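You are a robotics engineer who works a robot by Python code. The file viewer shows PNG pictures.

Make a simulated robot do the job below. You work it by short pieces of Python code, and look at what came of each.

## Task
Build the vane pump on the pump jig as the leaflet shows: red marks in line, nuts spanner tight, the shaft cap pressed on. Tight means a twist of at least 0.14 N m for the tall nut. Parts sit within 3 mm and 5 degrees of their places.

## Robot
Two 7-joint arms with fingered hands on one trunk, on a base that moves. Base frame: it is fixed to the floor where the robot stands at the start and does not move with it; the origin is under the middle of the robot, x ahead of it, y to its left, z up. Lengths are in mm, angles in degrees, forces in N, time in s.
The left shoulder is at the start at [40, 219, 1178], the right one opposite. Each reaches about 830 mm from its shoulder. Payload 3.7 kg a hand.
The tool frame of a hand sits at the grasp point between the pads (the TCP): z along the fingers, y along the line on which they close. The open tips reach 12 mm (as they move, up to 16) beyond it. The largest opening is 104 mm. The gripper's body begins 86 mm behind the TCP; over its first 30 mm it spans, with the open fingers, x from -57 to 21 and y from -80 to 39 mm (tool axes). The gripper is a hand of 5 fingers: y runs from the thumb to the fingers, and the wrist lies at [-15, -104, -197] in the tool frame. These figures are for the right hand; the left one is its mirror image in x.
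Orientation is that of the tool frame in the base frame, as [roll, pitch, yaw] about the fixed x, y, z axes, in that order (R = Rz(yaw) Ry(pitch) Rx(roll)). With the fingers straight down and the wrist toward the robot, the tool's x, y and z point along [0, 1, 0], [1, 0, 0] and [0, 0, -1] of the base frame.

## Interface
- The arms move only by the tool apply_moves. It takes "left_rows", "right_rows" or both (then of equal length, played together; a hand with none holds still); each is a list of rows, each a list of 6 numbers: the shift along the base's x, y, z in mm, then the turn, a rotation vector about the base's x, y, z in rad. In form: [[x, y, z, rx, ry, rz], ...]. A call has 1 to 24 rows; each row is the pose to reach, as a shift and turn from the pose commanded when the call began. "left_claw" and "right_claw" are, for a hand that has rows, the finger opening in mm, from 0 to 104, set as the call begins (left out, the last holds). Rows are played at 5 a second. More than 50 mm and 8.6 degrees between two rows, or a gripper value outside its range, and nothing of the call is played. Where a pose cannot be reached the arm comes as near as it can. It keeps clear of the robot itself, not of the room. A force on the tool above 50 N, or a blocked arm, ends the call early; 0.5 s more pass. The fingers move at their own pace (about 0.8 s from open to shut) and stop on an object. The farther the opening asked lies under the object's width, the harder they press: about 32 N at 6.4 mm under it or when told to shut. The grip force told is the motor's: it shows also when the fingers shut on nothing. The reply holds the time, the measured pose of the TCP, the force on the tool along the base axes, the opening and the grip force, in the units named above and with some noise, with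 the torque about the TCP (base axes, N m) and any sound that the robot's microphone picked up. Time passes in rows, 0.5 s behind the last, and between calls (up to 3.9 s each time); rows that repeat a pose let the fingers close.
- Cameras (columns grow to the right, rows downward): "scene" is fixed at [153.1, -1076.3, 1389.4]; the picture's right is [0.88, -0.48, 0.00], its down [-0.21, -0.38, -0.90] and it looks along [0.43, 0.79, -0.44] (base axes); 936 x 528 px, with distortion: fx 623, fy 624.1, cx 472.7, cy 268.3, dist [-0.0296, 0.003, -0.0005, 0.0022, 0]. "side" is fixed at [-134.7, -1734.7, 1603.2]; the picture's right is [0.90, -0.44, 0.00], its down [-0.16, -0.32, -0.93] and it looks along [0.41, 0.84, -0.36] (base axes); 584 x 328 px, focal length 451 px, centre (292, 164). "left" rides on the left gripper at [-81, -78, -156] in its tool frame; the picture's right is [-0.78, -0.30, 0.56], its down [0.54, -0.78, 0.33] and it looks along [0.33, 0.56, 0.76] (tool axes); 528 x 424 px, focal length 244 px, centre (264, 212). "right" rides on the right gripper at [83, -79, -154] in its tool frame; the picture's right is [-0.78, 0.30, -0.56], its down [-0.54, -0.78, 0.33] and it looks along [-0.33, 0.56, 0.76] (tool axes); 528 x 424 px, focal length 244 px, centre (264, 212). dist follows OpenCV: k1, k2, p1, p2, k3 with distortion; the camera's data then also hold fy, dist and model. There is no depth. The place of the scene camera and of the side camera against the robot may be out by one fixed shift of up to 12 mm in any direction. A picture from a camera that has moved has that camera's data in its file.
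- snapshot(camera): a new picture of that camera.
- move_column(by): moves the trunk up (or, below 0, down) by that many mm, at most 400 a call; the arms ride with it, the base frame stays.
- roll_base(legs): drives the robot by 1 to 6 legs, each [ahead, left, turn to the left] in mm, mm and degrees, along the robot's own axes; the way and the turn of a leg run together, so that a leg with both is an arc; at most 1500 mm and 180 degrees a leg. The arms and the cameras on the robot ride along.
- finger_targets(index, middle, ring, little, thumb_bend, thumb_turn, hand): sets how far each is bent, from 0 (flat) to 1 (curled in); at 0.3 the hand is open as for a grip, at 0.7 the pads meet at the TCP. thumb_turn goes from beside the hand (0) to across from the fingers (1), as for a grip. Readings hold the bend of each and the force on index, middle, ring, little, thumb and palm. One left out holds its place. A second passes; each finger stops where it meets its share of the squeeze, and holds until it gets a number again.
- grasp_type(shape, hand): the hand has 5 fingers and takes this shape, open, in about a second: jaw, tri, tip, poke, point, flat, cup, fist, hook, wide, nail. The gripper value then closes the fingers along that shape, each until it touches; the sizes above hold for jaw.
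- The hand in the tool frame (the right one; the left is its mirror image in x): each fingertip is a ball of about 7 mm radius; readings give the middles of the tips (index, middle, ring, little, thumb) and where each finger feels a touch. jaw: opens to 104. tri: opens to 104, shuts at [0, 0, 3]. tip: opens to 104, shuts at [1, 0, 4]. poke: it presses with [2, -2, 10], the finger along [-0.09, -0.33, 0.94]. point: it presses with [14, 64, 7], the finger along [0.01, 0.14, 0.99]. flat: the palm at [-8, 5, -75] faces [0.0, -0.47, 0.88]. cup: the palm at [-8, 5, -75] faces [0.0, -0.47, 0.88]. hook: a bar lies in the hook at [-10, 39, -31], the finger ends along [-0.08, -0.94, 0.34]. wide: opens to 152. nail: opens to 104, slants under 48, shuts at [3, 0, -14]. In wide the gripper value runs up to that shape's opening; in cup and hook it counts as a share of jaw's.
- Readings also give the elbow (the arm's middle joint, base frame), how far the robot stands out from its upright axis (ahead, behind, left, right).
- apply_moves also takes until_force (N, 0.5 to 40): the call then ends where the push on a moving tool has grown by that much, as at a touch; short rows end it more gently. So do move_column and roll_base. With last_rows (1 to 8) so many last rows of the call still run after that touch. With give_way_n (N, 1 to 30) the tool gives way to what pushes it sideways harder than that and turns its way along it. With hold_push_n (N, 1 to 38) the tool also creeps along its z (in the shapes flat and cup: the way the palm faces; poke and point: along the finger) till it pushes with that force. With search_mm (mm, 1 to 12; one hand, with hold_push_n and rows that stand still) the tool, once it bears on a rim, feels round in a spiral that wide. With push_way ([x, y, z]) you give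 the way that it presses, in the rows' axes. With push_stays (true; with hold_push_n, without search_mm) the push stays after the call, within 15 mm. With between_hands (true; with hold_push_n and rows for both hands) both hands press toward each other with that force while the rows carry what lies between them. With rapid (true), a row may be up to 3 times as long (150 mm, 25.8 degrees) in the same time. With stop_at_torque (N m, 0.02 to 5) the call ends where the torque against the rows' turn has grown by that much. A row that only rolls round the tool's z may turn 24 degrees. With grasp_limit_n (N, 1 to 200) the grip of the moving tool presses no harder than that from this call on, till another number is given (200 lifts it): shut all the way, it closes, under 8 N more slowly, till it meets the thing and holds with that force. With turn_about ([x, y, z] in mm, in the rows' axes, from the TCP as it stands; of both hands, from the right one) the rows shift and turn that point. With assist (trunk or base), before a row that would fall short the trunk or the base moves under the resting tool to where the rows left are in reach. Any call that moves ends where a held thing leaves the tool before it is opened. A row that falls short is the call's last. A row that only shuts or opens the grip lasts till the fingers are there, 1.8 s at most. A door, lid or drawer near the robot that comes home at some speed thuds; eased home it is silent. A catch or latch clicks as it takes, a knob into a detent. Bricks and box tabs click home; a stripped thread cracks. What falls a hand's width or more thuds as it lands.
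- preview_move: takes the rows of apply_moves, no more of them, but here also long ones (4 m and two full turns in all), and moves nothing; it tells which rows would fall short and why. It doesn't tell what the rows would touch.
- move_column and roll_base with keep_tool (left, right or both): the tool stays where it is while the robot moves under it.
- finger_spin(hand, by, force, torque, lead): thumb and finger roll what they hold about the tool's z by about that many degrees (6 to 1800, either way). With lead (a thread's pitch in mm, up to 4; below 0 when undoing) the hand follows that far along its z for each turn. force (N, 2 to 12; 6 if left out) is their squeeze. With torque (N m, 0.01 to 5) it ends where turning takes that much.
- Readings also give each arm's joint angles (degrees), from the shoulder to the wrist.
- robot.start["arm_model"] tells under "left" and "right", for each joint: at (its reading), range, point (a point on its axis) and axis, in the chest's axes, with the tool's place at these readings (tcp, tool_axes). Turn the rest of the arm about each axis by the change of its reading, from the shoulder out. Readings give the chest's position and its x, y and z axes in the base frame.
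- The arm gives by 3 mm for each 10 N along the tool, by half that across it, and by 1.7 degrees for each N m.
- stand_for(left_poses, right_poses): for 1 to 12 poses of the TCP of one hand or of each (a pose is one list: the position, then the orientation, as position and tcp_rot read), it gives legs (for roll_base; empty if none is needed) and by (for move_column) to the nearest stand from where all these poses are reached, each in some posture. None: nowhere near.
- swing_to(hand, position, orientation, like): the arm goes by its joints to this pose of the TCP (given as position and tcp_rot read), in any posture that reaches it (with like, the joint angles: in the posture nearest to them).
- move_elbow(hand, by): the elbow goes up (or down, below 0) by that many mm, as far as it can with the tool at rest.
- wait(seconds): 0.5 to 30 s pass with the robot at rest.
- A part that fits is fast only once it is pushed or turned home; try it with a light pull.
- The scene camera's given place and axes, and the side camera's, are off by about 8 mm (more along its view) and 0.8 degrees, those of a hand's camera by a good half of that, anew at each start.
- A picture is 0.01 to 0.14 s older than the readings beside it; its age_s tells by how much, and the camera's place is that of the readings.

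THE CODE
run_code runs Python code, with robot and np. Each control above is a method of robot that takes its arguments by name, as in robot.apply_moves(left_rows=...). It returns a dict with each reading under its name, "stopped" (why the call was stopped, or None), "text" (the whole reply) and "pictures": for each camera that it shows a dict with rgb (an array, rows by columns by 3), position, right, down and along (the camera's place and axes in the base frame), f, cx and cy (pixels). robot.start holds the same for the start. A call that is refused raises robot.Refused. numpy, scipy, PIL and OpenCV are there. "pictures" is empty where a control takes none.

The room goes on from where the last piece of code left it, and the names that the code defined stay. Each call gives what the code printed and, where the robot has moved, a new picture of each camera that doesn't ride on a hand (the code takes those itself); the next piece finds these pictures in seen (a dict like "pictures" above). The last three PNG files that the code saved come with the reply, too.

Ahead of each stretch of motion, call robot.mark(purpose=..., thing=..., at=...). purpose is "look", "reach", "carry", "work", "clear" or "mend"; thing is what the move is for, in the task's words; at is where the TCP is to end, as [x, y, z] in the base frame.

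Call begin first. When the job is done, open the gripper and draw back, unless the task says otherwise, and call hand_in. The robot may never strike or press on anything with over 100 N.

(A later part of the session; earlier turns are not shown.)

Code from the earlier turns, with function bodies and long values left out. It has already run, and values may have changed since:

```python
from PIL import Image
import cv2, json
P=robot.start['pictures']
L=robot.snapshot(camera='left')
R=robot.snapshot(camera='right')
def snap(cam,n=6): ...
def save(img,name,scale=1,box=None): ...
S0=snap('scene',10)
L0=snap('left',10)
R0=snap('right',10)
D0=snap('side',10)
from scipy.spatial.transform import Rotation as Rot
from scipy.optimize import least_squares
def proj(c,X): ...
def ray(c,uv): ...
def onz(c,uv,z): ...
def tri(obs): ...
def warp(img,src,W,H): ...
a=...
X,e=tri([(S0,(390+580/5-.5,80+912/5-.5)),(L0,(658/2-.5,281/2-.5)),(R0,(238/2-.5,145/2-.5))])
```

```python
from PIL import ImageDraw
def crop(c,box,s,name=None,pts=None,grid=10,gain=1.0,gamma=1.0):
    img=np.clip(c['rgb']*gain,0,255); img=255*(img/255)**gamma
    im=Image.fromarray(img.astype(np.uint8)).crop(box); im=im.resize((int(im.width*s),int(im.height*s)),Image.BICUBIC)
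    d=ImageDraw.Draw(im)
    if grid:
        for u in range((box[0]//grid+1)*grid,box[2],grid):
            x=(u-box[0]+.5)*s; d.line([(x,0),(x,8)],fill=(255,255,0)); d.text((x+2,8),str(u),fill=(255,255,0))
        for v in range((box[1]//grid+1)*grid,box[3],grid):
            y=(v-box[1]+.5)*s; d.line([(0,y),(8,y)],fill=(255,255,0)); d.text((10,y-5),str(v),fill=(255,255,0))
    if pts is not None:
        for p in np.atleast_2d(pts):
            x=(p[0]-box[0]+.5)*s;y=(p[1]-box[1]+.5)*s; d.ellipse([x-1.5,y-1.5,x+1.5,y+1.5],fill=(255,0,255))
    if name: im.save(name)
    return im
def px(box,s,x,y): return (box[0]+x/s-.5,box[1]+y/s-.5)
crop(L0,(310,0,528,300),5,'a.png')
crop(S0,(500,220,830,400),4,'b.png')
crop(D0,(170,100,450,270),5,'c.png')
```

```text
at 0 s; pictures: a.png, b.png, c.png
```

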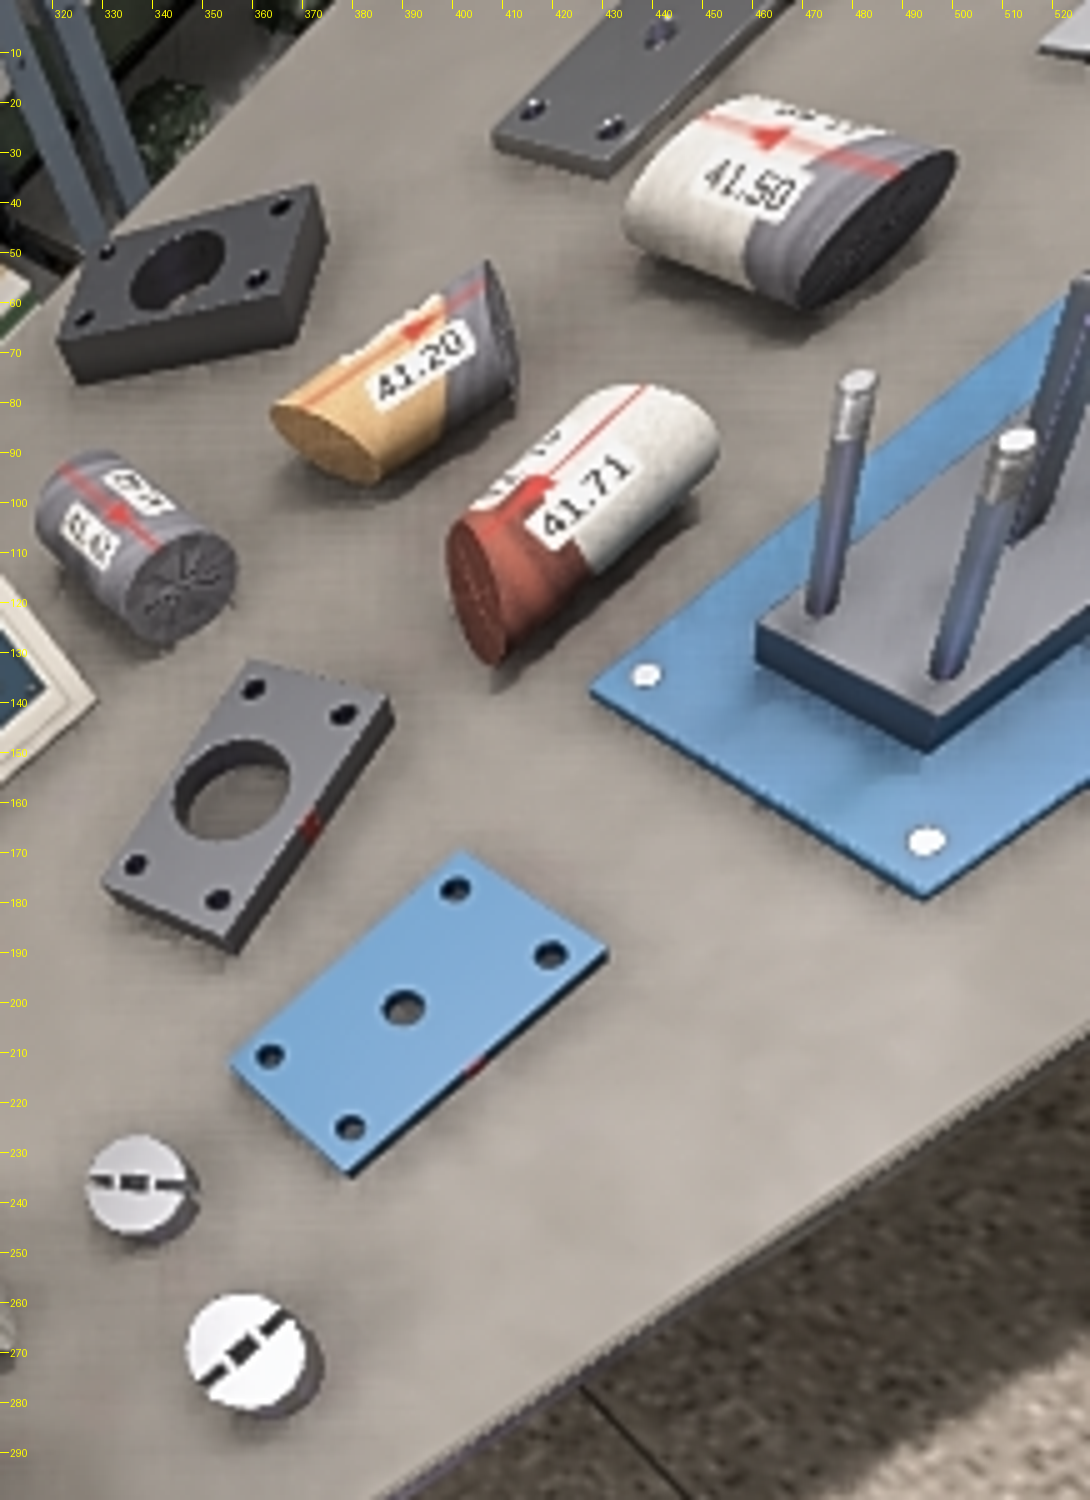

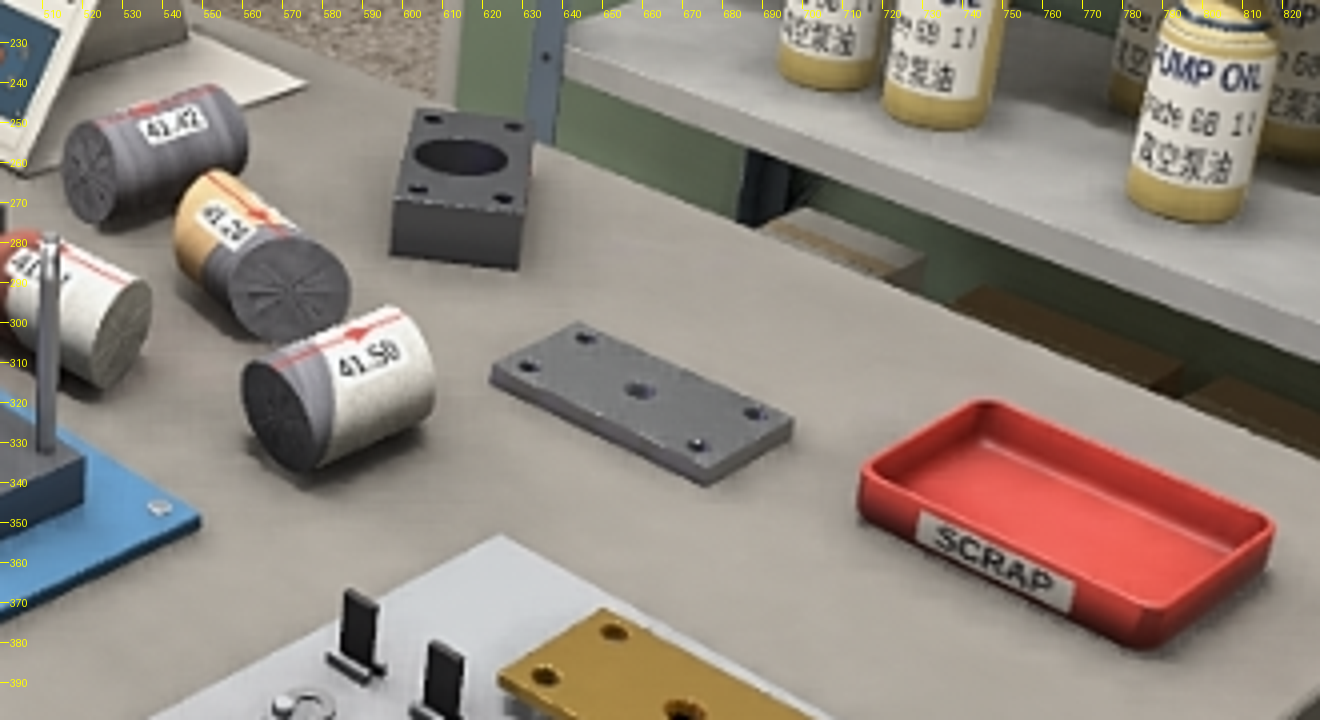

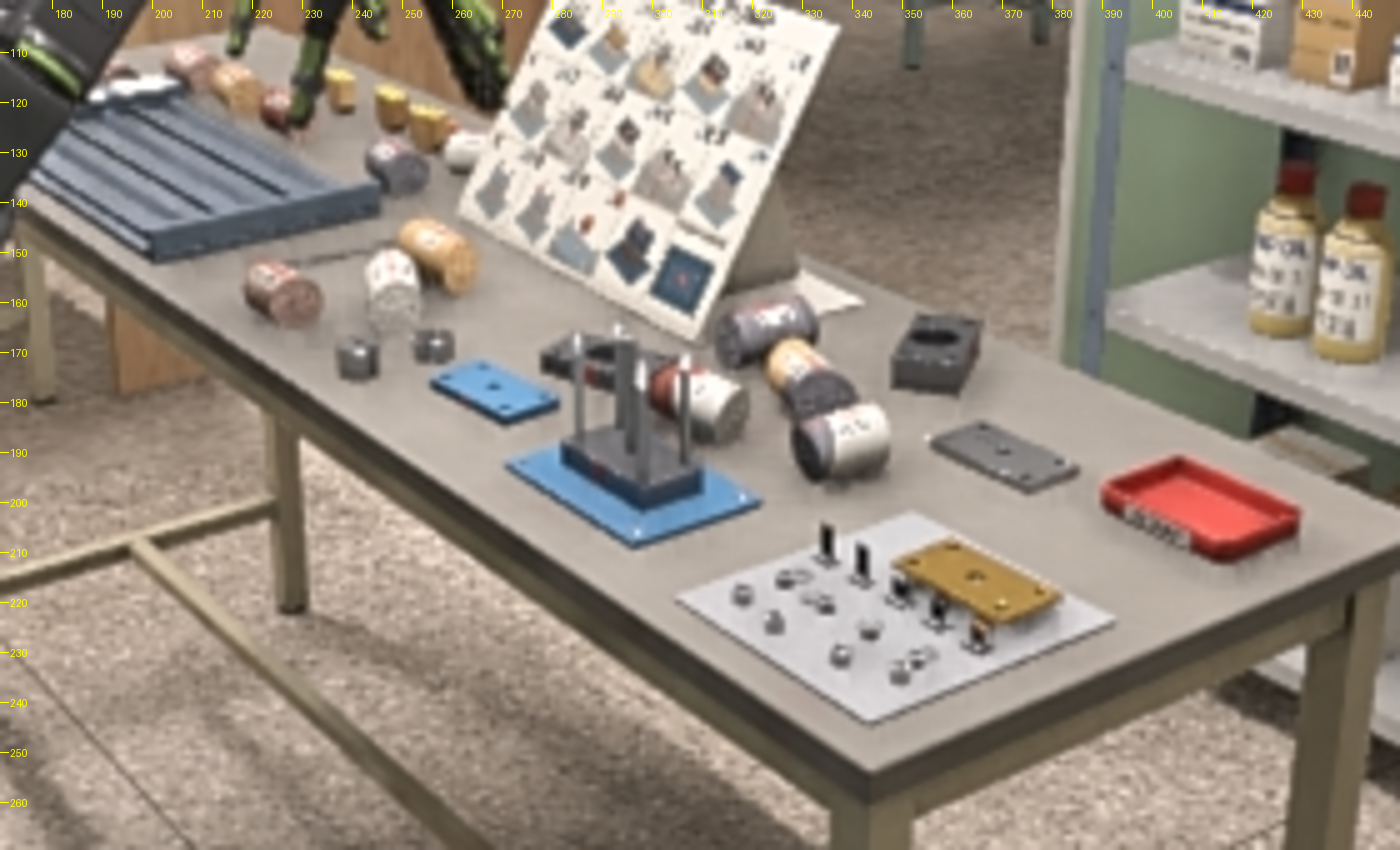

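```python
def RT(rpy): return Rot.from_euler('xyz',rpy,degrees=True).as_matrix()
VIEWS={'S0':('scene',S0),'L0':('left',L0),'R0':('right',R0)}
OBS=[] # (view,name,uv,sigma)
def add(view,box,s,d,sig=0.4):
    for k,(x,y) in d.items():
        for o in list(OBS):
            if o[0]==view and o[1]==k: OBS.remove(o)
        OBS.append((view,k,np.array(px(box,s,x,y)),sig))
add('S0',(330,230),5,dict(cov_nl=(325,264),cov_fl=(410,233),cov_nr=(461,344),cov_fr=(547,309),cov_c=(434,287),
  s2_nl=(573,193),s2_fl=(633,158),s2_fr=(815,208),j_nl=(512,491),j_nr=(800,698),j_fr=(1049,583),
  st_nl=(637,185),st_fl=(737,155),st_nr=(810,281),st_fr=(914,247),shaft=(769,205),r1=(127,185),r2=(298,162)))
add('R0',(0,0),4,dict(cov_nl=(126,497),cov_fl=(173,438),cov_nr=(343,583),cov_fr=(377,526),cov_c=(260,513),
  s2_nl=(303,381),s2_fl=(315,321),s2_nr=(495,438),s2_fr=(503,383),j_nl=(499,736),j_fl=(579,594),j_nr=(776,853),j_fr=(825,718),
  st_nl=(638,605),st_fl=(663,553),st_nr=(808,697),st_fr=(833,634),shaft=(739,621),
  s1_a=(774,244),s1_b=(824,256),s1_d=(809,344),s1_e=(859,353),mid_nl=(925,517),mid_fl=(935,480),mid_c=(979,527),mat_nl=(901,960),mat_fl=(977,675),
  nut1=(969,929),nut2=(1026,963),nut3=(1103,984)),0.5)
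add('L0',(310,0),5,dict(cov_nl=(350,1127),cov_nr=(549,954),cov_fl=(270,1055),cov_fr=(455,889),cov_c=(403,1007),
  s2_nl=(218,900),s2_nr=(343,714),s2_fl=(135,864),s2_fr=(253,689),j_nl=(926,840),j_fl=(646,675),st_nl=(1017,439),st_fl=(859,379),
  s1_a=(85,318),s1_b=(107,252),s1_d=(258,279),s1_e=(281,207),mid_nl=(611,128),mid_fl=(533,109),mid_c=(659,34),r1=(244,1350),r2=(135,1183),mat_fl=(1039,48)))
add('S0',(500,220),4,dict(s1_a=(433,119),s1_b=(513,126),s1_d=(418,189),s1_e=(503,198),mid_nl=(528,366),mid_fl=(585,338),mid_c=(639,390)))
add('S0',(500,330),5,dict(mat_nl=(70,414),mat_fl=(627,118),nut1=(252,391),nut2=(352,486),nut3=(556,602)))
add('S0',(390,80),5,dict(lf_tl=(292,47),lf_tr=(895,192)),0.6)
add('L0',(90,0),5,dict(lf_tl=(35,857),lf_tr=(703,55)),0.6)
CAL={k:np.zeros(6) for k in('scene','left','right')}
def corr(kind,c,p=None):
    p=CAL[kind] if p is None else p
    B=np.stack([c['right'],c['down'],c['along']],1)
    U,_,Vt=np.linalg.svd(B);B=U@Vt
    B2=B@Rot.from_rotvec(np.radians(p[3:6])).as_matrix()
    d=dict(c); d['position']=c['position']+B@p[:3]; d['right'],d['down'],d['along']=B2.T
    return d
PT={}; PRI=[]  # priors: functions of PT -> residual list
def ba(verbose=True,vsig=(0.5,0.1)):
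    names=sorted({o[1] for o in OBS if sum(q[1]==o[1] for q in OBS)>=2})
    X0=[PT[n] if n in PT else tri([(corr(*VIEWS[o[0]]),o[2]) for o in OBS if o[1]==n])[0] for n in names]
    ks=list(CAL); vs=[v for v in VIEWS if VIEWS[v][0]!='scene' and any(o[0]==v for o in OBS)]
    byv={v:[o for o in OBS if o[0]==v and o[1] in names] for v in VIEWS}
    def un(x):
        cal={k:x[6*i:6*i+6] for i,k in enumerate(ks)}; n=6*len(ks)
        ve={v:x[n+6*i:n+6*i+6] for i,v in enumerate(vs)}; n+=6*len(vs)
        return cal,ve,dict(zip(names,x[n:].reshape(-1,3)))
    def res(x,det=False):
        cal,ve,pt=un(x); r=[];D={}
        for v,os_ in byv.items():
            if not os_: continue
            k,c=VIEWS[v]; cc=corr(k,c,cal[k]+ve.get(v,0))
            e=proj(cc,[pt[o[1]] for o in os_])-np.array([o[2] for o in os_]); D[v]={o[1]:np.round(q,1) for o,q in zip(os_,e)}
            r.append((e/np.array([o[3] for o in os_])[:,None]).ravel())
        if det: return D
        for k in ks: r.append(cal[k]/(np.array([8,8,12,.6,.6,.6]) if k=='scene' else np.array([3,3,4,.35,.35,.35])))
        for v in vs: r.append(ve[v]/np.array([vsig[0]]*3+[vsig[1]]*3))
        for f in PRI: r.append(np.ravel(f(pt)))
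        return np.concatenate(r)
    x0=np.concatenate([CAL[k] for k in ks]+[np.zeros(6*len(vs))]+X0)
    s=least_squares(res,x0,loss='soft_l1',f_scale=2,x_scale='jac')
    cal,ve,pt=un(s.x); CAL.update(cal); PT.update(pt)
    global VE; VE=ve
    D=res(s.x,True)
    if verbose:
        print('cost',s.cost,len(s.fun)); 
        for k in ks: print(k,np.round(CAL[k],2))
        for v in D: print(v,'rms',np.round(np.sqrt(np.mean([q@q for q in D[v].values()])),2),{k:tuple(q) for k,q in D[v].items() if np.abs(q).max()>0.9})
def V(v): 
    k,c=VIEWS[v]; return corr(k,c,CAL[k]+VE.get(v,0))
np.set_printoptions(suppress=True,precision=2,linewidth=160)
def level(ns,s=0.3):
    return lambda pt:[(pt[n][2]-np.mean([pt[m][2] for m in ns if m in pt]))/s for n in ns if n in pt]
PRI[:]=[level(['cov_nl','cov_fl','cov_nr','cov_fr','cov_c']),level(['j_nl','j_fl','j_nr','j_fr']),level(['st_nl','st_fl','st_nr','st_fr']),level(['s2_nl','s2_fl','s2_nr','s2_fr']),level(['s1_a','s1_b','s1_d','s1_e']),level(['mid_nl','mid_fl','mid_c']),level(['mat_nl','mat_fl']),level(['nut1','nut2','nut3'])]
ba()
for k in sorted(PT): print(k,np.round(PT[k],1))
```

```text
cost 24.415410772831336 233
scene [-6.46  2.75 10.88  0.33 -0.28  0.4 ]
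left [ 0.38  2.65  3.   -0.16  0.08 -0.16]
right [ 5.   -1.04 -0.85  0.06  0.08  0.29]
S0 rms 0.23 {}
L0 rms 0.26 {}
R0 rms 0.46 {'st_fl': (np.float64(1.3), np.float64(-1.1))}
cov_c [ 525.9 -157.   878.4]
cov_fl [ 535.2 -113.4  878.4]
cov_fr [ 553.3 -192.   878.4]
cov_nl [ 498.6 -121.6  878.4]
cov_nr [ 516.9 -200.4  878.4]
j_fl [ 585.8 -277.4  875.9]
j_fr [ 609.2 -419.7  876. ]
j_nl [ 492.2 -292.4  875.9]
j_nr [ 515.2 -434.7  876. ]
lf_tl [ 818.1  293.8 1128.1]
lf_tr [ 866.6 -117.7 1129.2]
mat_fl [ 712.1 -491.1  871. ]
mat_nl [ 498.4 -526.4  871. ]
mid_c [ 823.8 -443.9  877.8]
mid_fl [ 834.7 -401.   877.9]
mid_nl [ 797.8 -407.9  877.9]
nut1 [ 534.6 -554.   883.4]
nut2 [ 534.8 -595.9  883.4]
nut3 [ 551.5 -651.7  883.4]
r1 [446.6 -58.4 895.4]
r2 [515.9 -52.1 886.3]
s1_a [ 894.8 -227.9  897.6]
s1_b [ 921.8 -253.9  897.7]
s1_d [ 838.5 -285.1  897.6]
s1_e [ 865.3 -311.5  897.6]
s2_fl [ 628.4 -111.2  886.8]
s2_fr [ 666.1 -183.   886.8]
s2_nl [ 594.7 -128.6  886.8]
s2_nr [ 632.7 -200.3  886.8]
shaft [ 549.7 -355.4  988. ]
st_fl [ 562.2 -313.4  984.8]
st_fr [ 576.1 -393.2  984.9]
st_nl [ 525.6 -319.1  985.1]
st_nr [ 538.6 -398.5  985. ]
at 0 s; pictures: none, as the robot has not moved
```

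```python
def ortho(c,cx,cy,z,w,h,res=0.2,name=None,ang=0,grid=10,gain=1,gamma=1,marks=None):
    # image up = +x (rotated by ang), image right = -y
    a=np.radians(ang); ex=np.array([np.cos(a),np.sin(a),0]); ey=np.array([-np.sin(a),np.cos(a),0])
    W=int(w/res);H=int(h/res)
    uu,vv=np.meshgrid(np.arange(W),np.arange(H))
    X=np.array([cx,cy,z])+((H/2-vv-.5)*res)[...,None]*ex+((W/2-uu-.5)*res)[...,None]*ey
    p=proj(c,X.reshape(-1,3)).reshape(H,W,2).astype(np.float32)
    img=cv2.remap(c['rgb'].astype(np.float32),p[...,0],p[...,1],cv2.INTER_CUBIC)
    img=255*(np.clip(img*gain,0,255)/255)**gamma
    im=Image.fromarray(img.astype(np.uint8)); d=ImageDraw.Draw(im)
    ox,oy=(cx,cy) if ang==0 else (0,0)
    if grid:
        for g in np.arange(np.ceil((oy-w/2)/grid)*grid,oy+w/2,grid):
            x=W/2-(g-oy)/res; d.line([(x,0),(x,8)],fill=(255,255,0)); d.text((x+2,8),'%d'%g,fill=(255,255,0))
        for g in np.arange(np.ceil((ox-h/2)/grid)*grid,ox+h/2,grid):
            y=H/2-(g-ox)/res; d.line([(0,y),(8,y)],fill=(255,255,0)); d.text((10,y-5),'%d'%g,fill=(255,255,0))
    if marks is not None:
        for m in marks:
            q=np.array([m[0]-cx,m[1]-cy,0]); x=W/2-q@ey/res; y=H/2-q@ex/res
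            if len(m)>2 and m[2]>0: r=m[2]/res; d.ellipse([x-r,y-r,x+r,y+r],outline=(255,0,255))
            else: d.line([(x-4,y),(x+4,y)],fill=(255,0,255)); d.line([(x,y-4),(x,y+4)],fill=(255,0,255))
    if name: im.save(name)
    return im
def hcat(ims,name):
    W=sum(i.width for i in ims);H=max(i.height for i in ims);o=Image.new('RGB',(W,H));x=0
    for i in ims:o.paste(i,(x,0));x+=i.width
    o.save(name)
ortho(V('S0'),700,100,872,1900,640,1.2,'a.png',grid=100)
ortho(V('L0'),560,-120,886.8,260,280,0.22,'b.png',grid=20)
ortho(V('S0'),620,-600,871,260,260,0.22,'c.png',grid=20)
```

```text
at 0 s; pictures: a.png, b.png, c.png
```

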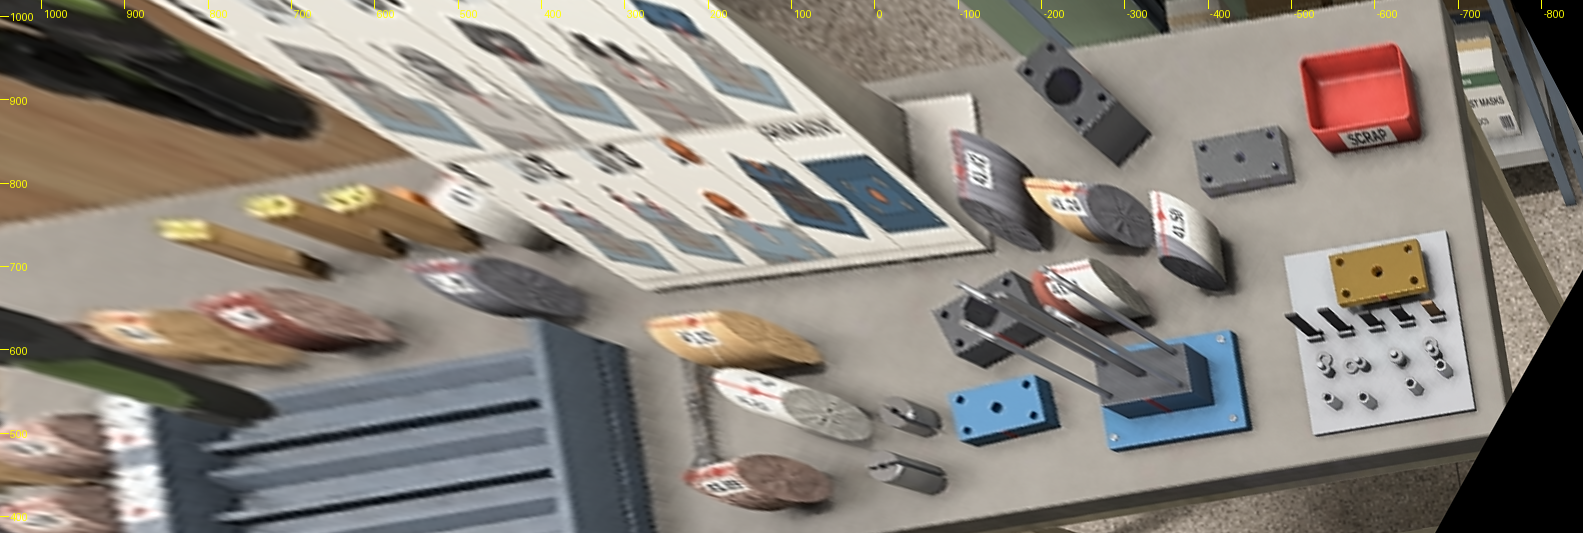

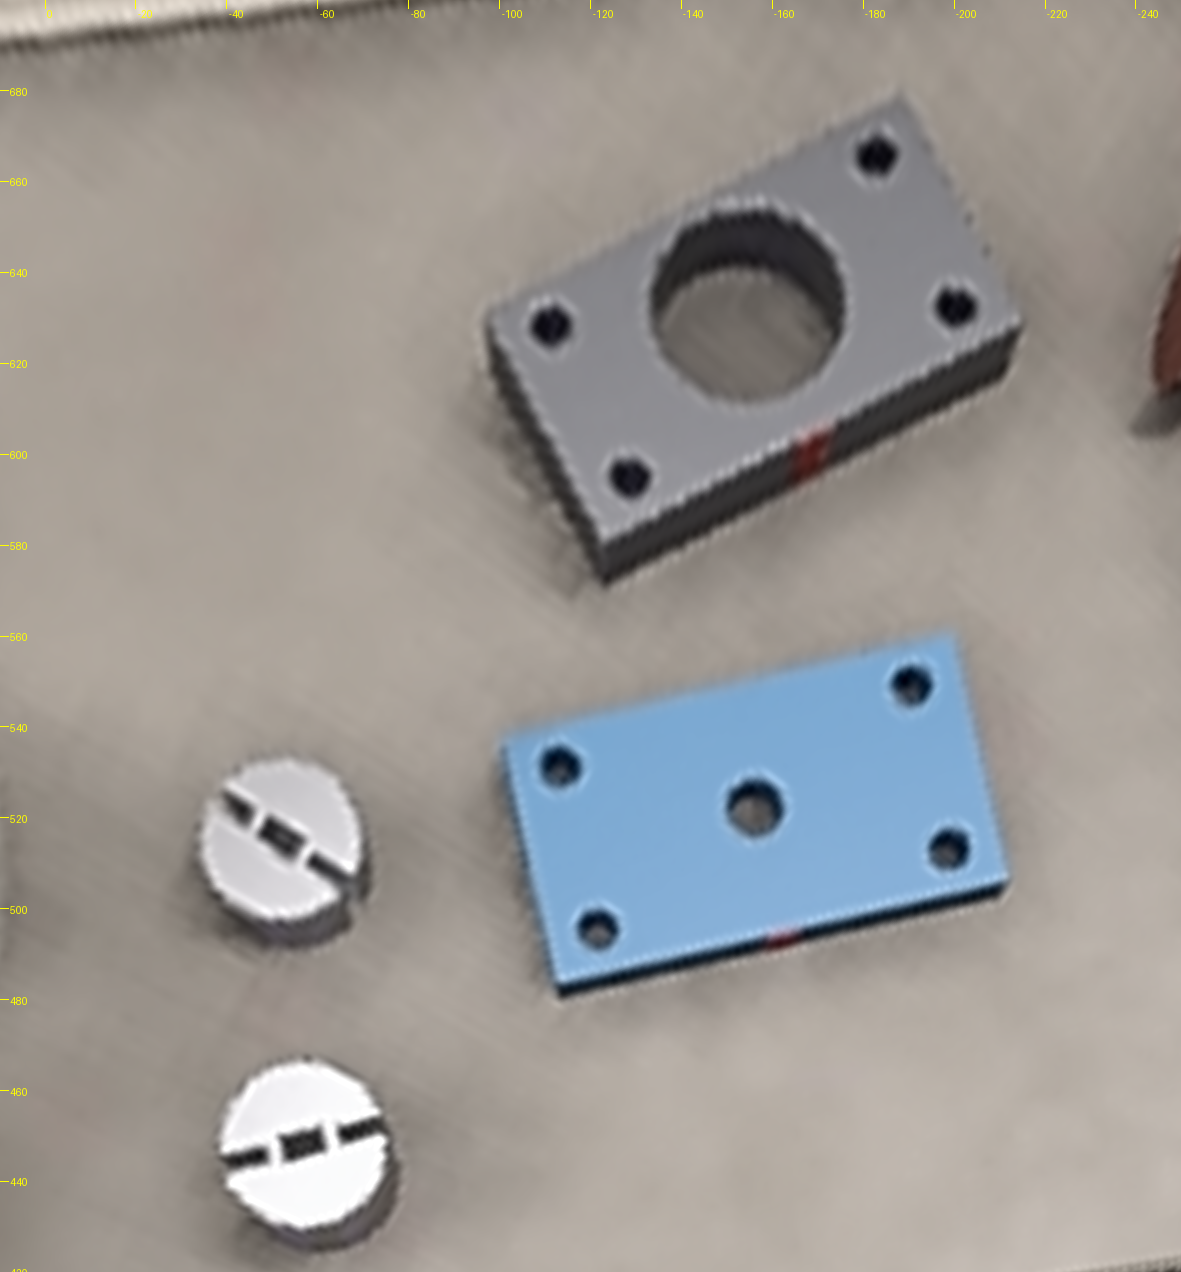

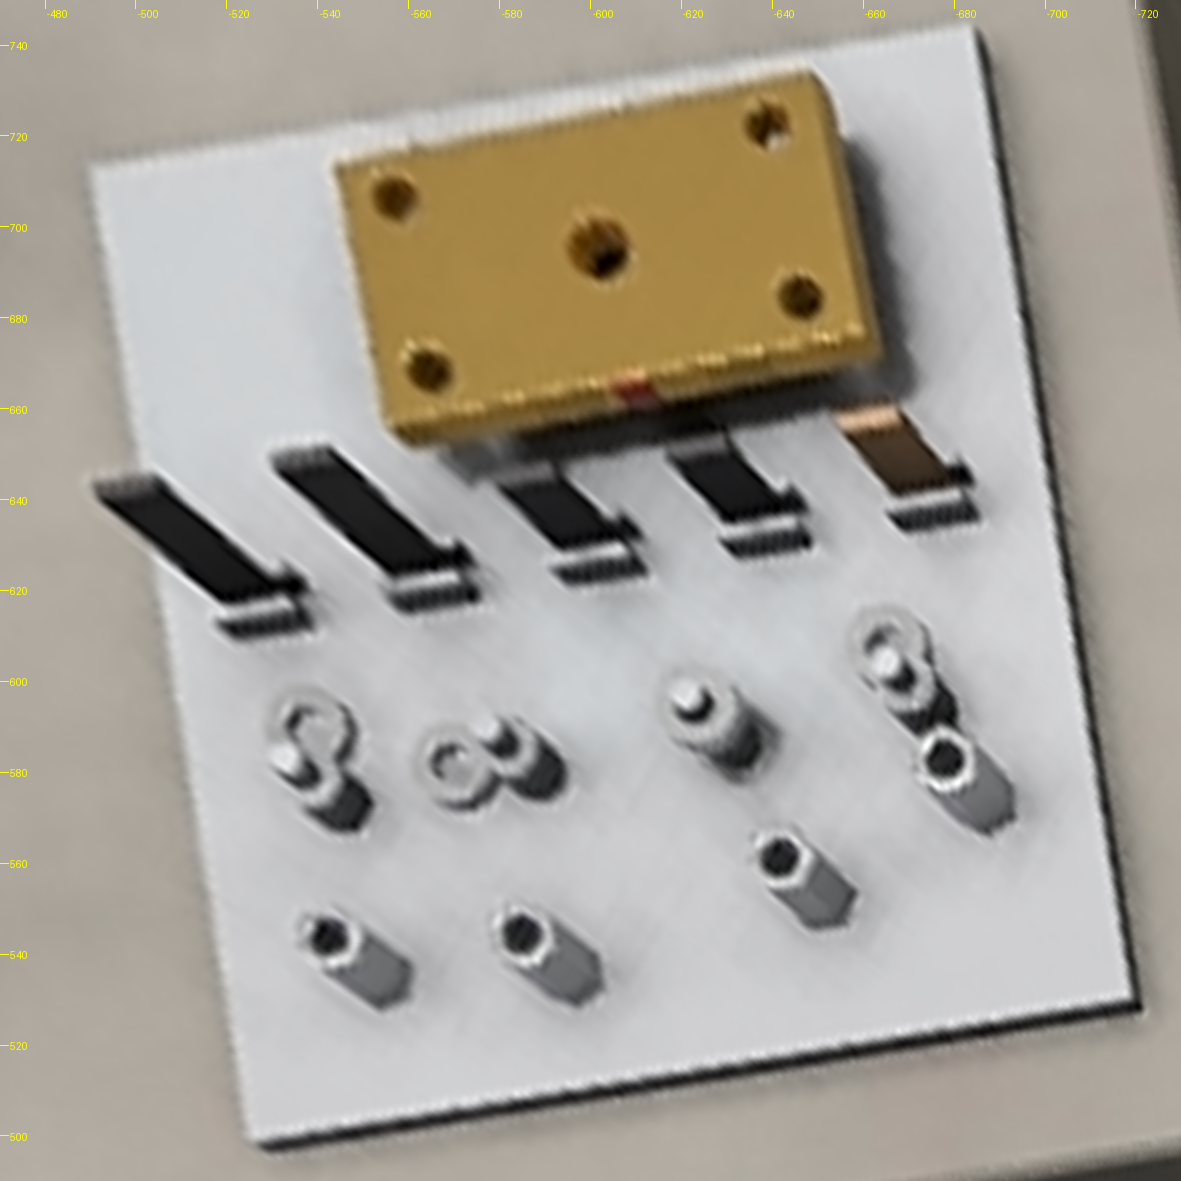

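```python
AM=robot.start['arm_model']
def rotm(a,t):
    a=np.asarray(a,float);a=a/np.linalg.norm(a);K=np.array([[0,-a[2],a[1]],[a[2],0,-a[0]],[-a[1],a[0],0]]);return np.eye(3)+np.sin(t)*K+(1-np.cos(t))*K@K
def fk(h,q,full=False):
    m=AM[h];R=np.eye(3);t=np.zeros(3);ps=[];ax=[]
    for i in range(7):
        p=np.array(m['point'][i]);a=np.array(m['axis'][i]); ps.append(R@p+t);ax.append(R@a)
        Ri=rotm(a,np.radians(q[i]-m['at'][i])); t=R@(p-Ri@p)+t; R=R@Ri
    P=R@np.array(m['tcp'])+t; Rt=R@np.array(m['tool_axes']).T
    return (P,Rt,np.array(ps),np.array(ax)) if full else (P,Rt)
def ik(h,P,R,q0,it=60):
    rg=np.array(AM[h]['range']);q=np.array(q0,float);mid=rg.mean(1);hw=(rg[:,1]-rg[:,0])/2
    for k in range(it):
        p,r,ps,ax=fk(h,q,True)
        e=np.concatenate([(P-p)/200,Rot.from_matrix(R@r.T).as_rotvec()])
        J=np.vstack([np.cross(ax,p-ps).T/200,ax.T])
        Jp=J.T@np.linalg.inv(J@J.T+1e-3*np.eye(6))
        u=(q-mid)/hw; g=-u**5*0.15*(k<it-8)
        dq=Jp@e+(np.eye(7)-Jp@J)@g
        n=np.abs(dq).max(); 
        if n>0.3:dq*=0.3/n
        q=np.clip(q+np.degrees(dq),rg[:,0],rg[:,1])
    p,r=fk(h,q);err=np.linalg.norm(P-p)+np.degrees(np.linalg.norm(Rot.from_matrix(R@r.T).as_rotvec()))
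    return q,err,np.min(np.minimum(q-rg[:,0],rg[:,1]-q))
def RD(yaw,tilt=0):  # fingers down, tool y toward base heading yaw
    return Rot.from_euler('z',yaw,degrees=True).as_matrix()@np.array([[0,1,0],[1,0,0],[0,0,-1.]])
def chest(P,R,base):
    x,y,hd,z=base;B=Rot.from_euler('z',hd,degrees=True).as_matrix()
    return B.T@(np.array(P,float)-[x,y,z]),B.T@R
def yawrange(h,P,base):
    out={}
    for sgn in(1,-1):
        q=AM[h]['at']
        for yaw in range(0,241,15):
            q,e,m=ik(h,*chest(P,RD(sgn*yaw),base),q,30 if yaw else 80)
            if e>1.5 and yaw>60: break
            if e<1.5: out[sgn*yaw]=int(m)
    return dict(sorted(out.items()))
import time;t=time.time()
for base in[(150,-330,0,1225),(220,-330,0,1225)]:
    print(base)
    for nm,P in dict(jig=(550,-355,1000),jiglow=(550,-355,910),s1=(880,-270,885),mid=(824,-444,875),brass=(690,-605,885)).items():
        for h in('right','left'): print(nm,h,yawrange(h,P,base))
print(time.time()-t)
```

```text
(150, -330, 0, 1225)
jig right {-90: 0, -75: 6, -60: 13, -45: 18, -30: 18, -15: 20, 0: 17, 15: 16, 30: 16, 45: 19, 60: 23, 75: 28, 90: 35, 105: 41, 120: 35, 135: 28, 150: 21, 165: 16, 180: 11, 195: 7, 210: 5, 225: 4, 240: 4}
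jig left {-240: 1, -225: 1, -210: 3, -195: 6, -180: 10, -165: 16, -150: 22, -135: 29, -120: 37, -105: 45, -90: 38, -75: 32, -60: 27, -45: 24, -30: 22, -15: 23, 0: 25, 15: 21, 30: 19, 45: 18, 60: 14, 75: 7, 90: 0}
jiglow right {-75: 2, -60: 11, -45: 9, -30: 9, -15: 12, 0: 19, 15: 20, 30: 21, 45: 23, 60: 27, 75: 32, 90: 39, 105: 45, 120: 40, 135: 32, 150: 25, 165: 20, 180: 15, 195: 12, 210: 9, 225: 8, 240: 8}
jiglow left {-240: 5, -225: 5, -210: 7, -195: 10, -180: 14, -165: 20, -150: 26, -135: 33, -120: 41, -105: 47, -90: 43, -75: 36, -60: 31, -45: 28, -30: 26, -15: 27, 0: 22, 15: 14, 30: 11, 45: 10, 60: 11, 75: 4}
s1 right {}
s1 left {}
mid right {-45: 21, -30: 28, -15: 33, 0: 36, 15: 38, 30: 38, 45: 33}
mid left {}
brass right {-150: 4, -135: 6, -120: 7, -105: 7, -90: 7, -75: 9, -60: 14, -45: 22, -30: 31, -15: 42, 0: 45, 15: 48, 30: 53, 45: 60, 60: 52, 75: 42, 90: 32, 105: 23, 120: 14}
brass left {}
(220, -330, 0, 1225)
jig right {-60: 1, -45: 9, -30: 15, -15: 10, 0: 6, 15: 4, 30: 3, 45: 5, 60: 8, 75: 13, 90: 19, 105: 25, 120: 31, 135: 34, 150: 27, 165: 22, 180: 17, 195: 14, 210: 11, 225: 9, 240: 8}
jig left {-240: 6, -225: 7, -210: 9, -195: 13, -180: 17, -165: 22, -150: 28, -135: 35, -120: 36, -105: 29, -90: 23, -75: 18, -60: 13, -45: 11, -30: 10, -15: 11, 0: 14, 15: 19, 30: 18, 45: 11, 60: 3, 75: 0}
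jiglow right {-45: 8, -30: 6, -15: 6, 0: 11, 15: 9, 30: 8, 45: 10, 60: 13, 75: 18, 90: 23, 105: 29, 120: 35, 135: 38, 150: 31, 165: 26, 180: 21, 195: 18, 210: 15, 225: 13, 240: 12}
jiglow left {-240: 10, -225: 11, -210: 13, -195: 16, -180: 21, -165: 26, -150: 32, -135: 39, -120: 40, -105: 34, -90: 28, -75: 22, -60: 18, -45: 15, -30: 15, -15: 16, 0: 15, 15: 10, 30: 9, 45: 9, 60: 0}
s1 right {}
s1 left {-60: 24, -45: 34, -30: 37, -15: 36, 0: 34, 15: 29, 30: 23, 45: 14}
mid right {-90: 11, -75: 13, -60: 15, -45: 21, -30: 28, -15: 36, 0: 45, 15: 50, 30: 51, 45: 50, 60: 47, 75: 42, 90: 27}
mid left {-60: 14, -45: 17, -30: 17, -15: 14, 0: 10, 15: 2}
brass right {-120: 2, -105: 7, -90: 6, -75: 6, -60: 9, -45: 17, -30: 27, -15: 28, 0: 29, 15: 32, 30: 37, 45: 43, 60: 50, 75: 49, 90: 38, 105: 29, 120: 22, 135: 16, 150: 12, 165: 9, 180: 8, 195: 7}
brass left {-60: 1, -45: 0}
8.497446775436401
at 0 s; pictures: none, as the robot has not moved
```

```python
pts=[]
for z in (300,500,700,800,869,950,1050,1176):
    for x in (0,100,200,300): pts.append(proj(D0,[x,0,z])[0])
crop(D0,(0,20,330,328),4,'a.png',pts=np.array(pts),grid=20,gamma=0.6)
pts=[]
for z in (300,500,700,800,869,950,1050,1176):
    for x in (0,100,200,300): pts.append(proj(V('S0'),[x,0,z])[0])
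crop(S0,(0,100,520,528),2.5,'b.png',pts=np.array(pts),grid=50,gamma=0.6)
for uv in [(176,163),(640,506),(875,354),(333,134),(655,523)]: print(uv,onz(V('S0'),uv,869))
for uv in [(237,387),(347,345),(792,527)]: print(uv,onz(V('S0'),uv,0))
crop(L0,(150,200,528,424),3.5,'c.png',grid=20,gamma=0.8)
```

```text
(176, 163) [224.73 966.47 869.  ]
(640, 506) [ 534.32 -722.23  869.  ]
(875, 354) [1034.98 -671.72  869.  ]
(333, 134) [ 748.35 1075.23  869.  ]
(655, 523) [ 532.22 -747.08  869.  ]
(237, 387) [ 266.6  1010.65    0.  ]
(347, 345) [ 718.15 1089.43    0.  ]
(792, 527) [1494.91 -403.05    0.  ]
at 0 s; pictures: a.png, b.png, c.png
```

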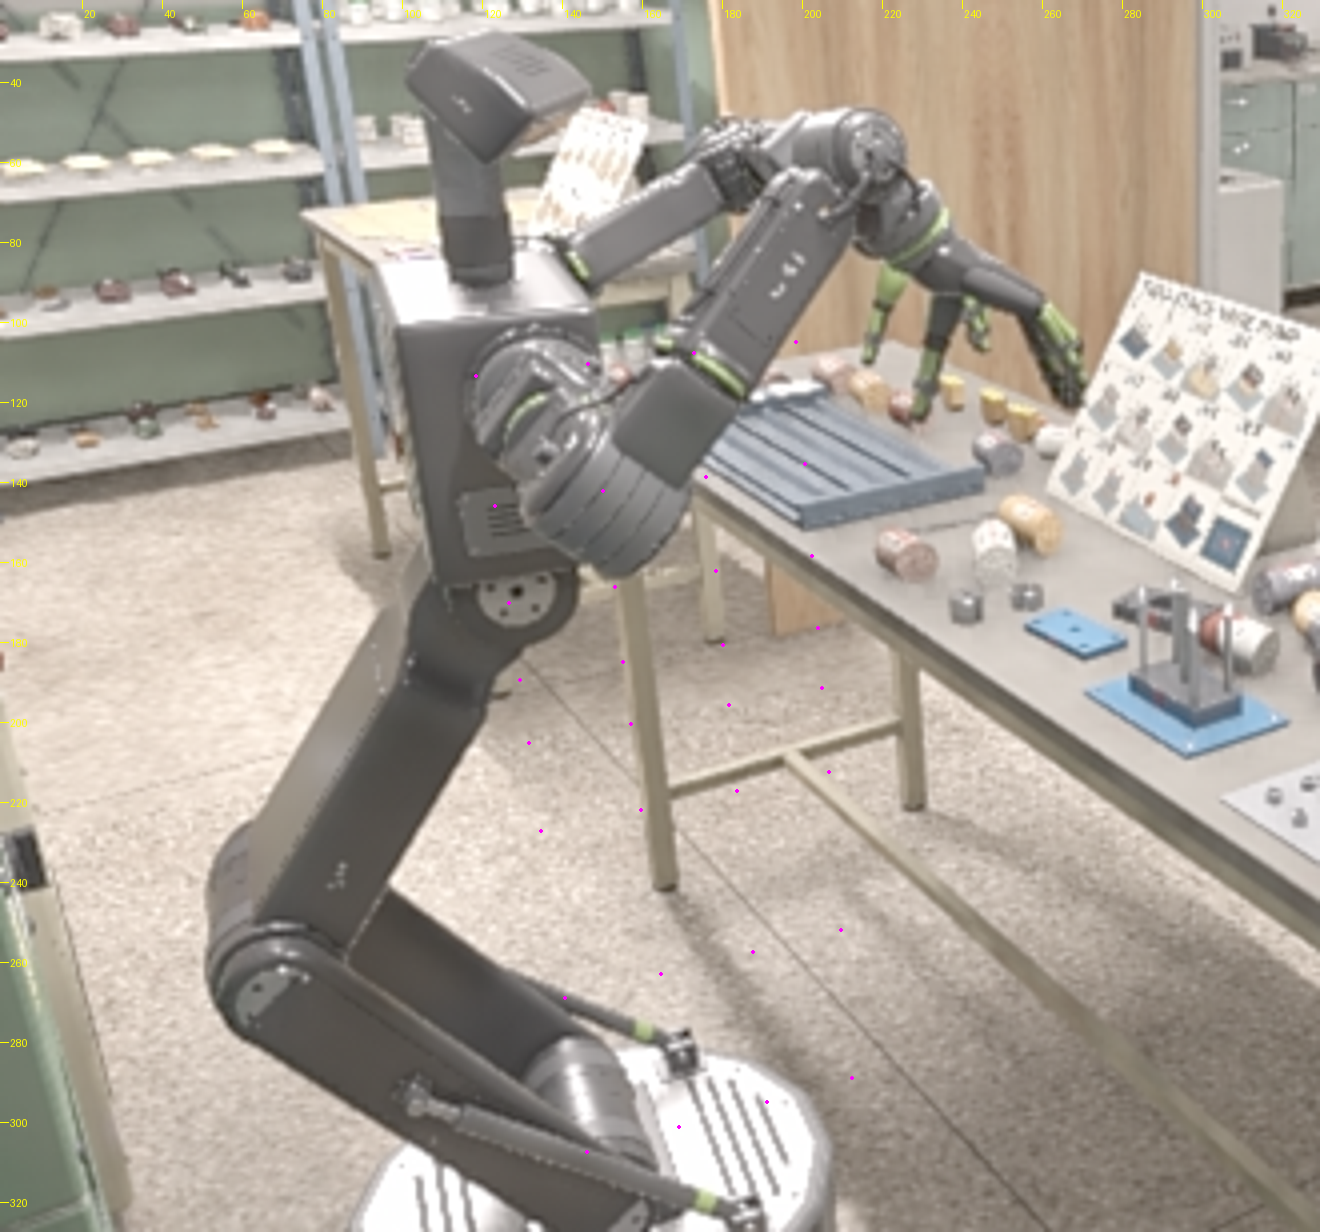

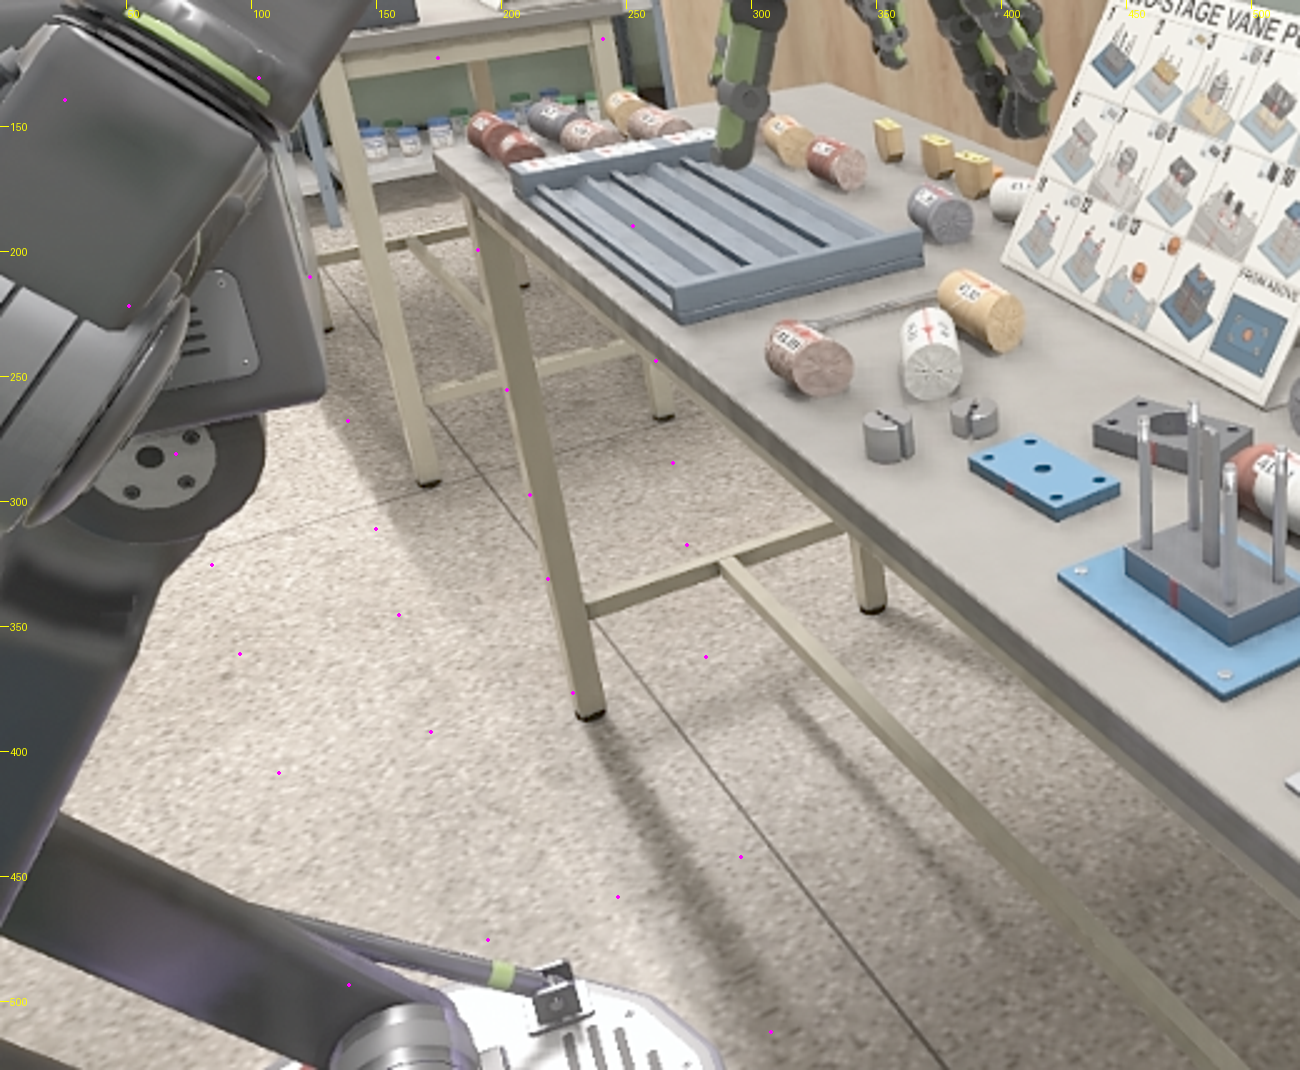

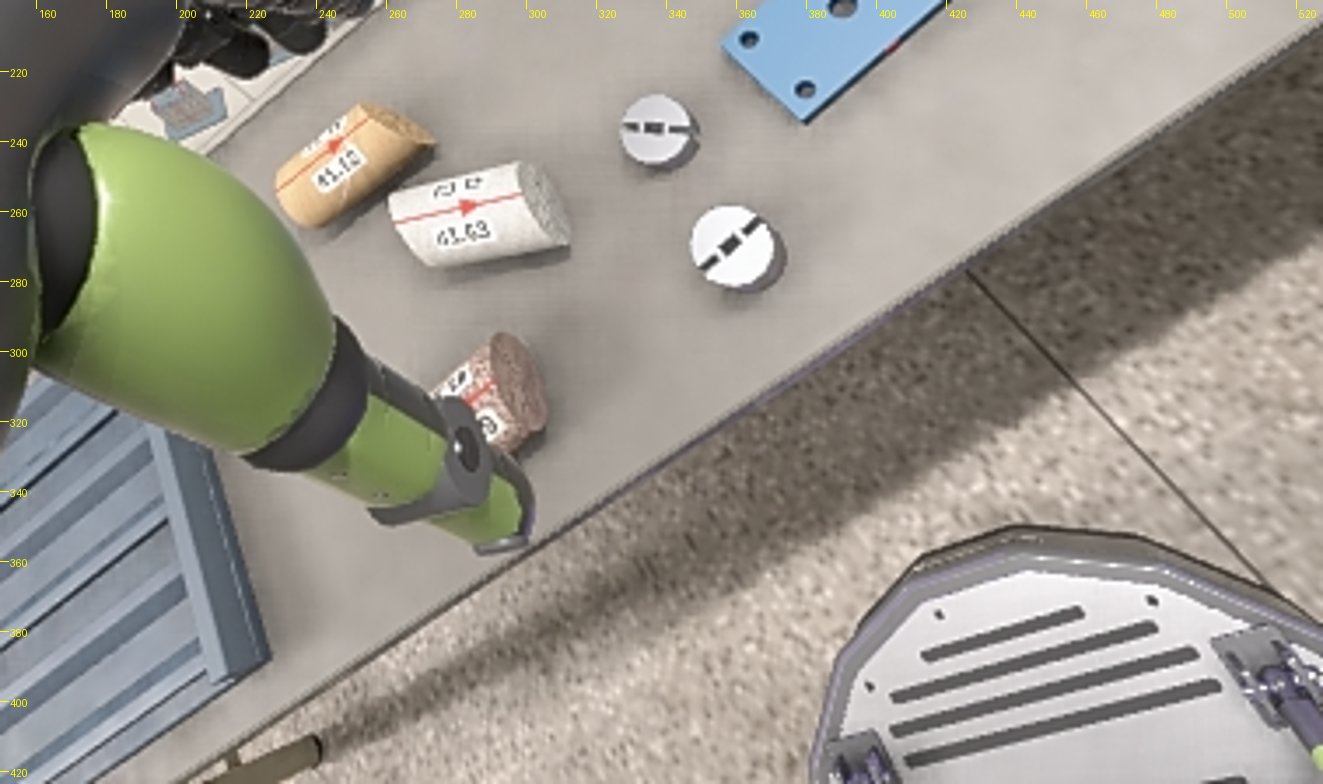

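```python
J0=np.array([550.6,-356.0])
tasks=[('right','brass',(690,-605,885),9),('right','jigR',(550,-356,910),9),('right','jigRhi',(550,-356,1020),9),('right','mid',(824,-444,875),10),('right','jigR189',(550,-356,940),189),('right','jigR189hi',(550,-356,1020),189),
('right','nut1',(535,-554,880),9),('right','nut4',(570,-688,880),9),
('left','r1',(447,-58,885),12),('left','r2',(516,-52,880),-32),('left','jigL',(550,-356,915),9),('left','jigLhi',(550,-356,1020),9),('left','s1',(880,-270,885),-44.5),('left','s1hi',(880,-270,960),-44.5),('left','jigL171',(550,-356,920),-171),('left','jigL171hi',(550,-356,1020),-171)]
def ikyaw(h,P,yaw,base):
    q=AM[h]['at']
    n=max(1,int(abs(yaw)/45))
    for k in range(1,n+1): q,e,m=ik(h,*chest(P,RD(yaw*k/n),base),q,40 if k==n else 12)
    return q,e,m
for hd in(0,9):
  for bx,by in[(170,-330),(200,-330),(230,-330),(200,-400),(230,-400),(200,-270)]:
    for z in(1130,1180,1225):
        r={}
        for h,nm,P,yaw in tasks:
            q,e,m=ikyaw(h,P,yaw,(bx,by,hd,z)); r[nm]=int(m) if e<1.5 else -int(e)
        print(hd,bx,by,z,min(r.values()),list(r.values()))
```

```text
0 170 -330 1130 -157 [36, 12, -38, -157, 8, 3, 1, 18, -143, 7, 23, 26, -3, 5, 15, 9]
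0 170 -330 1180 -105 [38, 14, 13, 42, 11, 7, 4, 21, -105, 10, 20, 25, -15, 5, 18, 12]
0 170 -330 1225 -49 [42, 17, 12, 40, 13, 9, 9, 25, -49, 14, 18, 23, -28, -7, 20, 15]
0 200 -330 1130 -218 [29, 7, -39, -121, 11, 6, -33, 13, -218, 2, 20, 22, 34, 34, 18, 12]
0 200 -330 1180 -159 [32, 9, 8, 46, 14, 9, -4, 16, -159, 5, 18, 20, 32, 34, 21, 15]
0 200 -330 1225 -86 [35, 12, 7, 44, 16, 12, 4, 20, -86, 9, 16, 20, 27, 34, 23, 18]
0 230 -330 1130 -349 [23, 2, 5, -88, 14, 8, -84, 8, -349, -23, 16, 18, 41, 41, 21, 15]
0 230 -330 1180 -222 [25, 4, 3, 42, 16, 12, -50, 11, -222, 0, 17, 16, 40, 41, 24, 18]
0 230 -330 1225 -120 [29, 8, 2, 48, 18, 15, -2, 15, -120, 5, 13, 16, 38, 41, 26, 21]
0 200 -400 1130 -193 [27, 17, -125, -193, 10, -191, -32, 6, -130, 11, 9, 12, 42, 43, 18, 11]
0 200 -400 1180 -91 [29, 16, 18, 37, 13, 9, -6, 9, -91, 14, 11, 9, 38, 43, 21, 15]
0 200 -400 1225 -35 [33, 14, 17, 35, 15, 11, 4, 13, -35, 18, 14, 9, 32, 41, 23, 18]
0 230 -400 1130 -175 [20, 13, -128, -165, 13, 8, -75, 0, -175, 6, 4, 7, 50, 50, 21, 14]
0 230 -400 1180 -128 [23, 14, 13, 41, 16, 12, -47, 4, -128, 9, 6, 5, 48, 50, 24, 17]
0 230 -400 1225 -62 [26, 10, 13, 39, 18, 14, -4, 8, -62, 14, 9, 4, 46, 49, 26, 20]
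0 200 -270 1130 -196 [34, 1, 4, -64, 11, 5, -3, 22, -196, -24, 17, 20, 25, 25, 18, 11]
0 200 -270 1180 -147 [36, 3, 1, 47, 13, 9, 3, 24, -147, 0, 17, 18, 22, 25, 20, 15]
0 200 -270 1225 -85 [40, 6, 1, 51, 16, 12, 7, 28, -85, 5, 16, 17, 10, 24, 20, 17]
9 170 -330 1130 -78 [29, 6, -1, 40, 11, 5, -38, 14, -78, 13, 22, 24, -48, -43, 11, 5]
9 170 -330 1180 -59 [31, 8, 6, 45, 14, 9, -7, 16, -48, 16, 22, 23, -59, -45, 14, 8]
9 170 -330 1225 -74 [35, 11, 5, 52, 16, 12, 4, 20, -5, 20, 21, 22, -74, -52, 15, 11]
9 200 -330 1130 -131 [22, 1, 4, 38, 13, 8, -91, 9, -131, 8, 21, 24, -12, -9, 15, 8]
9 200 -330 1180 -95 [25, 3, 1, 44, 16, 11, -54, 12, -95, 11, 21, 22, -20, -11, 17, 12]
9 200 -330 1225 -43 [28, 6, 1, 49, 18, 14, -4, 16, -43, 15, 18, 21, -36, -16, 18, 15]
9 230 -330 1130 -201 [16, -20, 0, 36, 16, 10, -153, 5, -201, 2, 18, 22, 23, 23, 18, 12]
9 230 -330 1180 -148 [19, -5, -18, 42, 18, 14, -104, 8, -148, 6, 18, 20, 21, 24, 20, 15]
9 230 -330 1225 -81 [23, 2, -22, 47, 21, 16, -43, 12, -81, 10, 15, 19, 17, 23, 21, 18]
9 200 -400 1130 -88 [19, 11, -74, -88, 13, 8, -86, 1, -79, 16, 15, 18, -3, 5, 15, 8]
9 200 -400 1180 -55 [22, 12, 11, 40, 16, 11, -55, 4, -47, 18, 17, 16, -15, 6, 17, 12]
9 200 -400 1225 -27 [26, 9, 11, 46, 18, 14, -10, 8, 0, 22, 19, 15, -27, -7, 20, 15]
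9 230 -400 1130 -139 [13, 7, 10, 34, 16, 11, -139, -36, -125, 11, 10, 13, 32, 32, 18, 11]
9 230 -400 1180 -101 [16, 9, 8, 38, 19, 14, -101, -2, -87, 14, 12, 11, 30, 32, 20, 15]
9 230 -400 1225 -47 [20, 5, 7, 44, 21, 17, -47, 4, -33, 18, 15, 10, 26, 31, 23, 17]
9 200 -270 1130 -125 [28, -36, -13, 41, 12, 7, -48, 18, -125, 3, 10, 13, -26, -22, 8, 7]
9 200 -270 1180 -91 [30, -21, -32, 47, 15, 10, -13, 21, -91, 6, 10, 11, -36, -23, 8, 8]
9 200 -270 1225 -51 [33, 0, -37, 53, 17, 13, 3, 25, -44, 11, 11, 10, -51, -29, 7, 8]
at 0 s; pictures: none, as the robot has not moved
```

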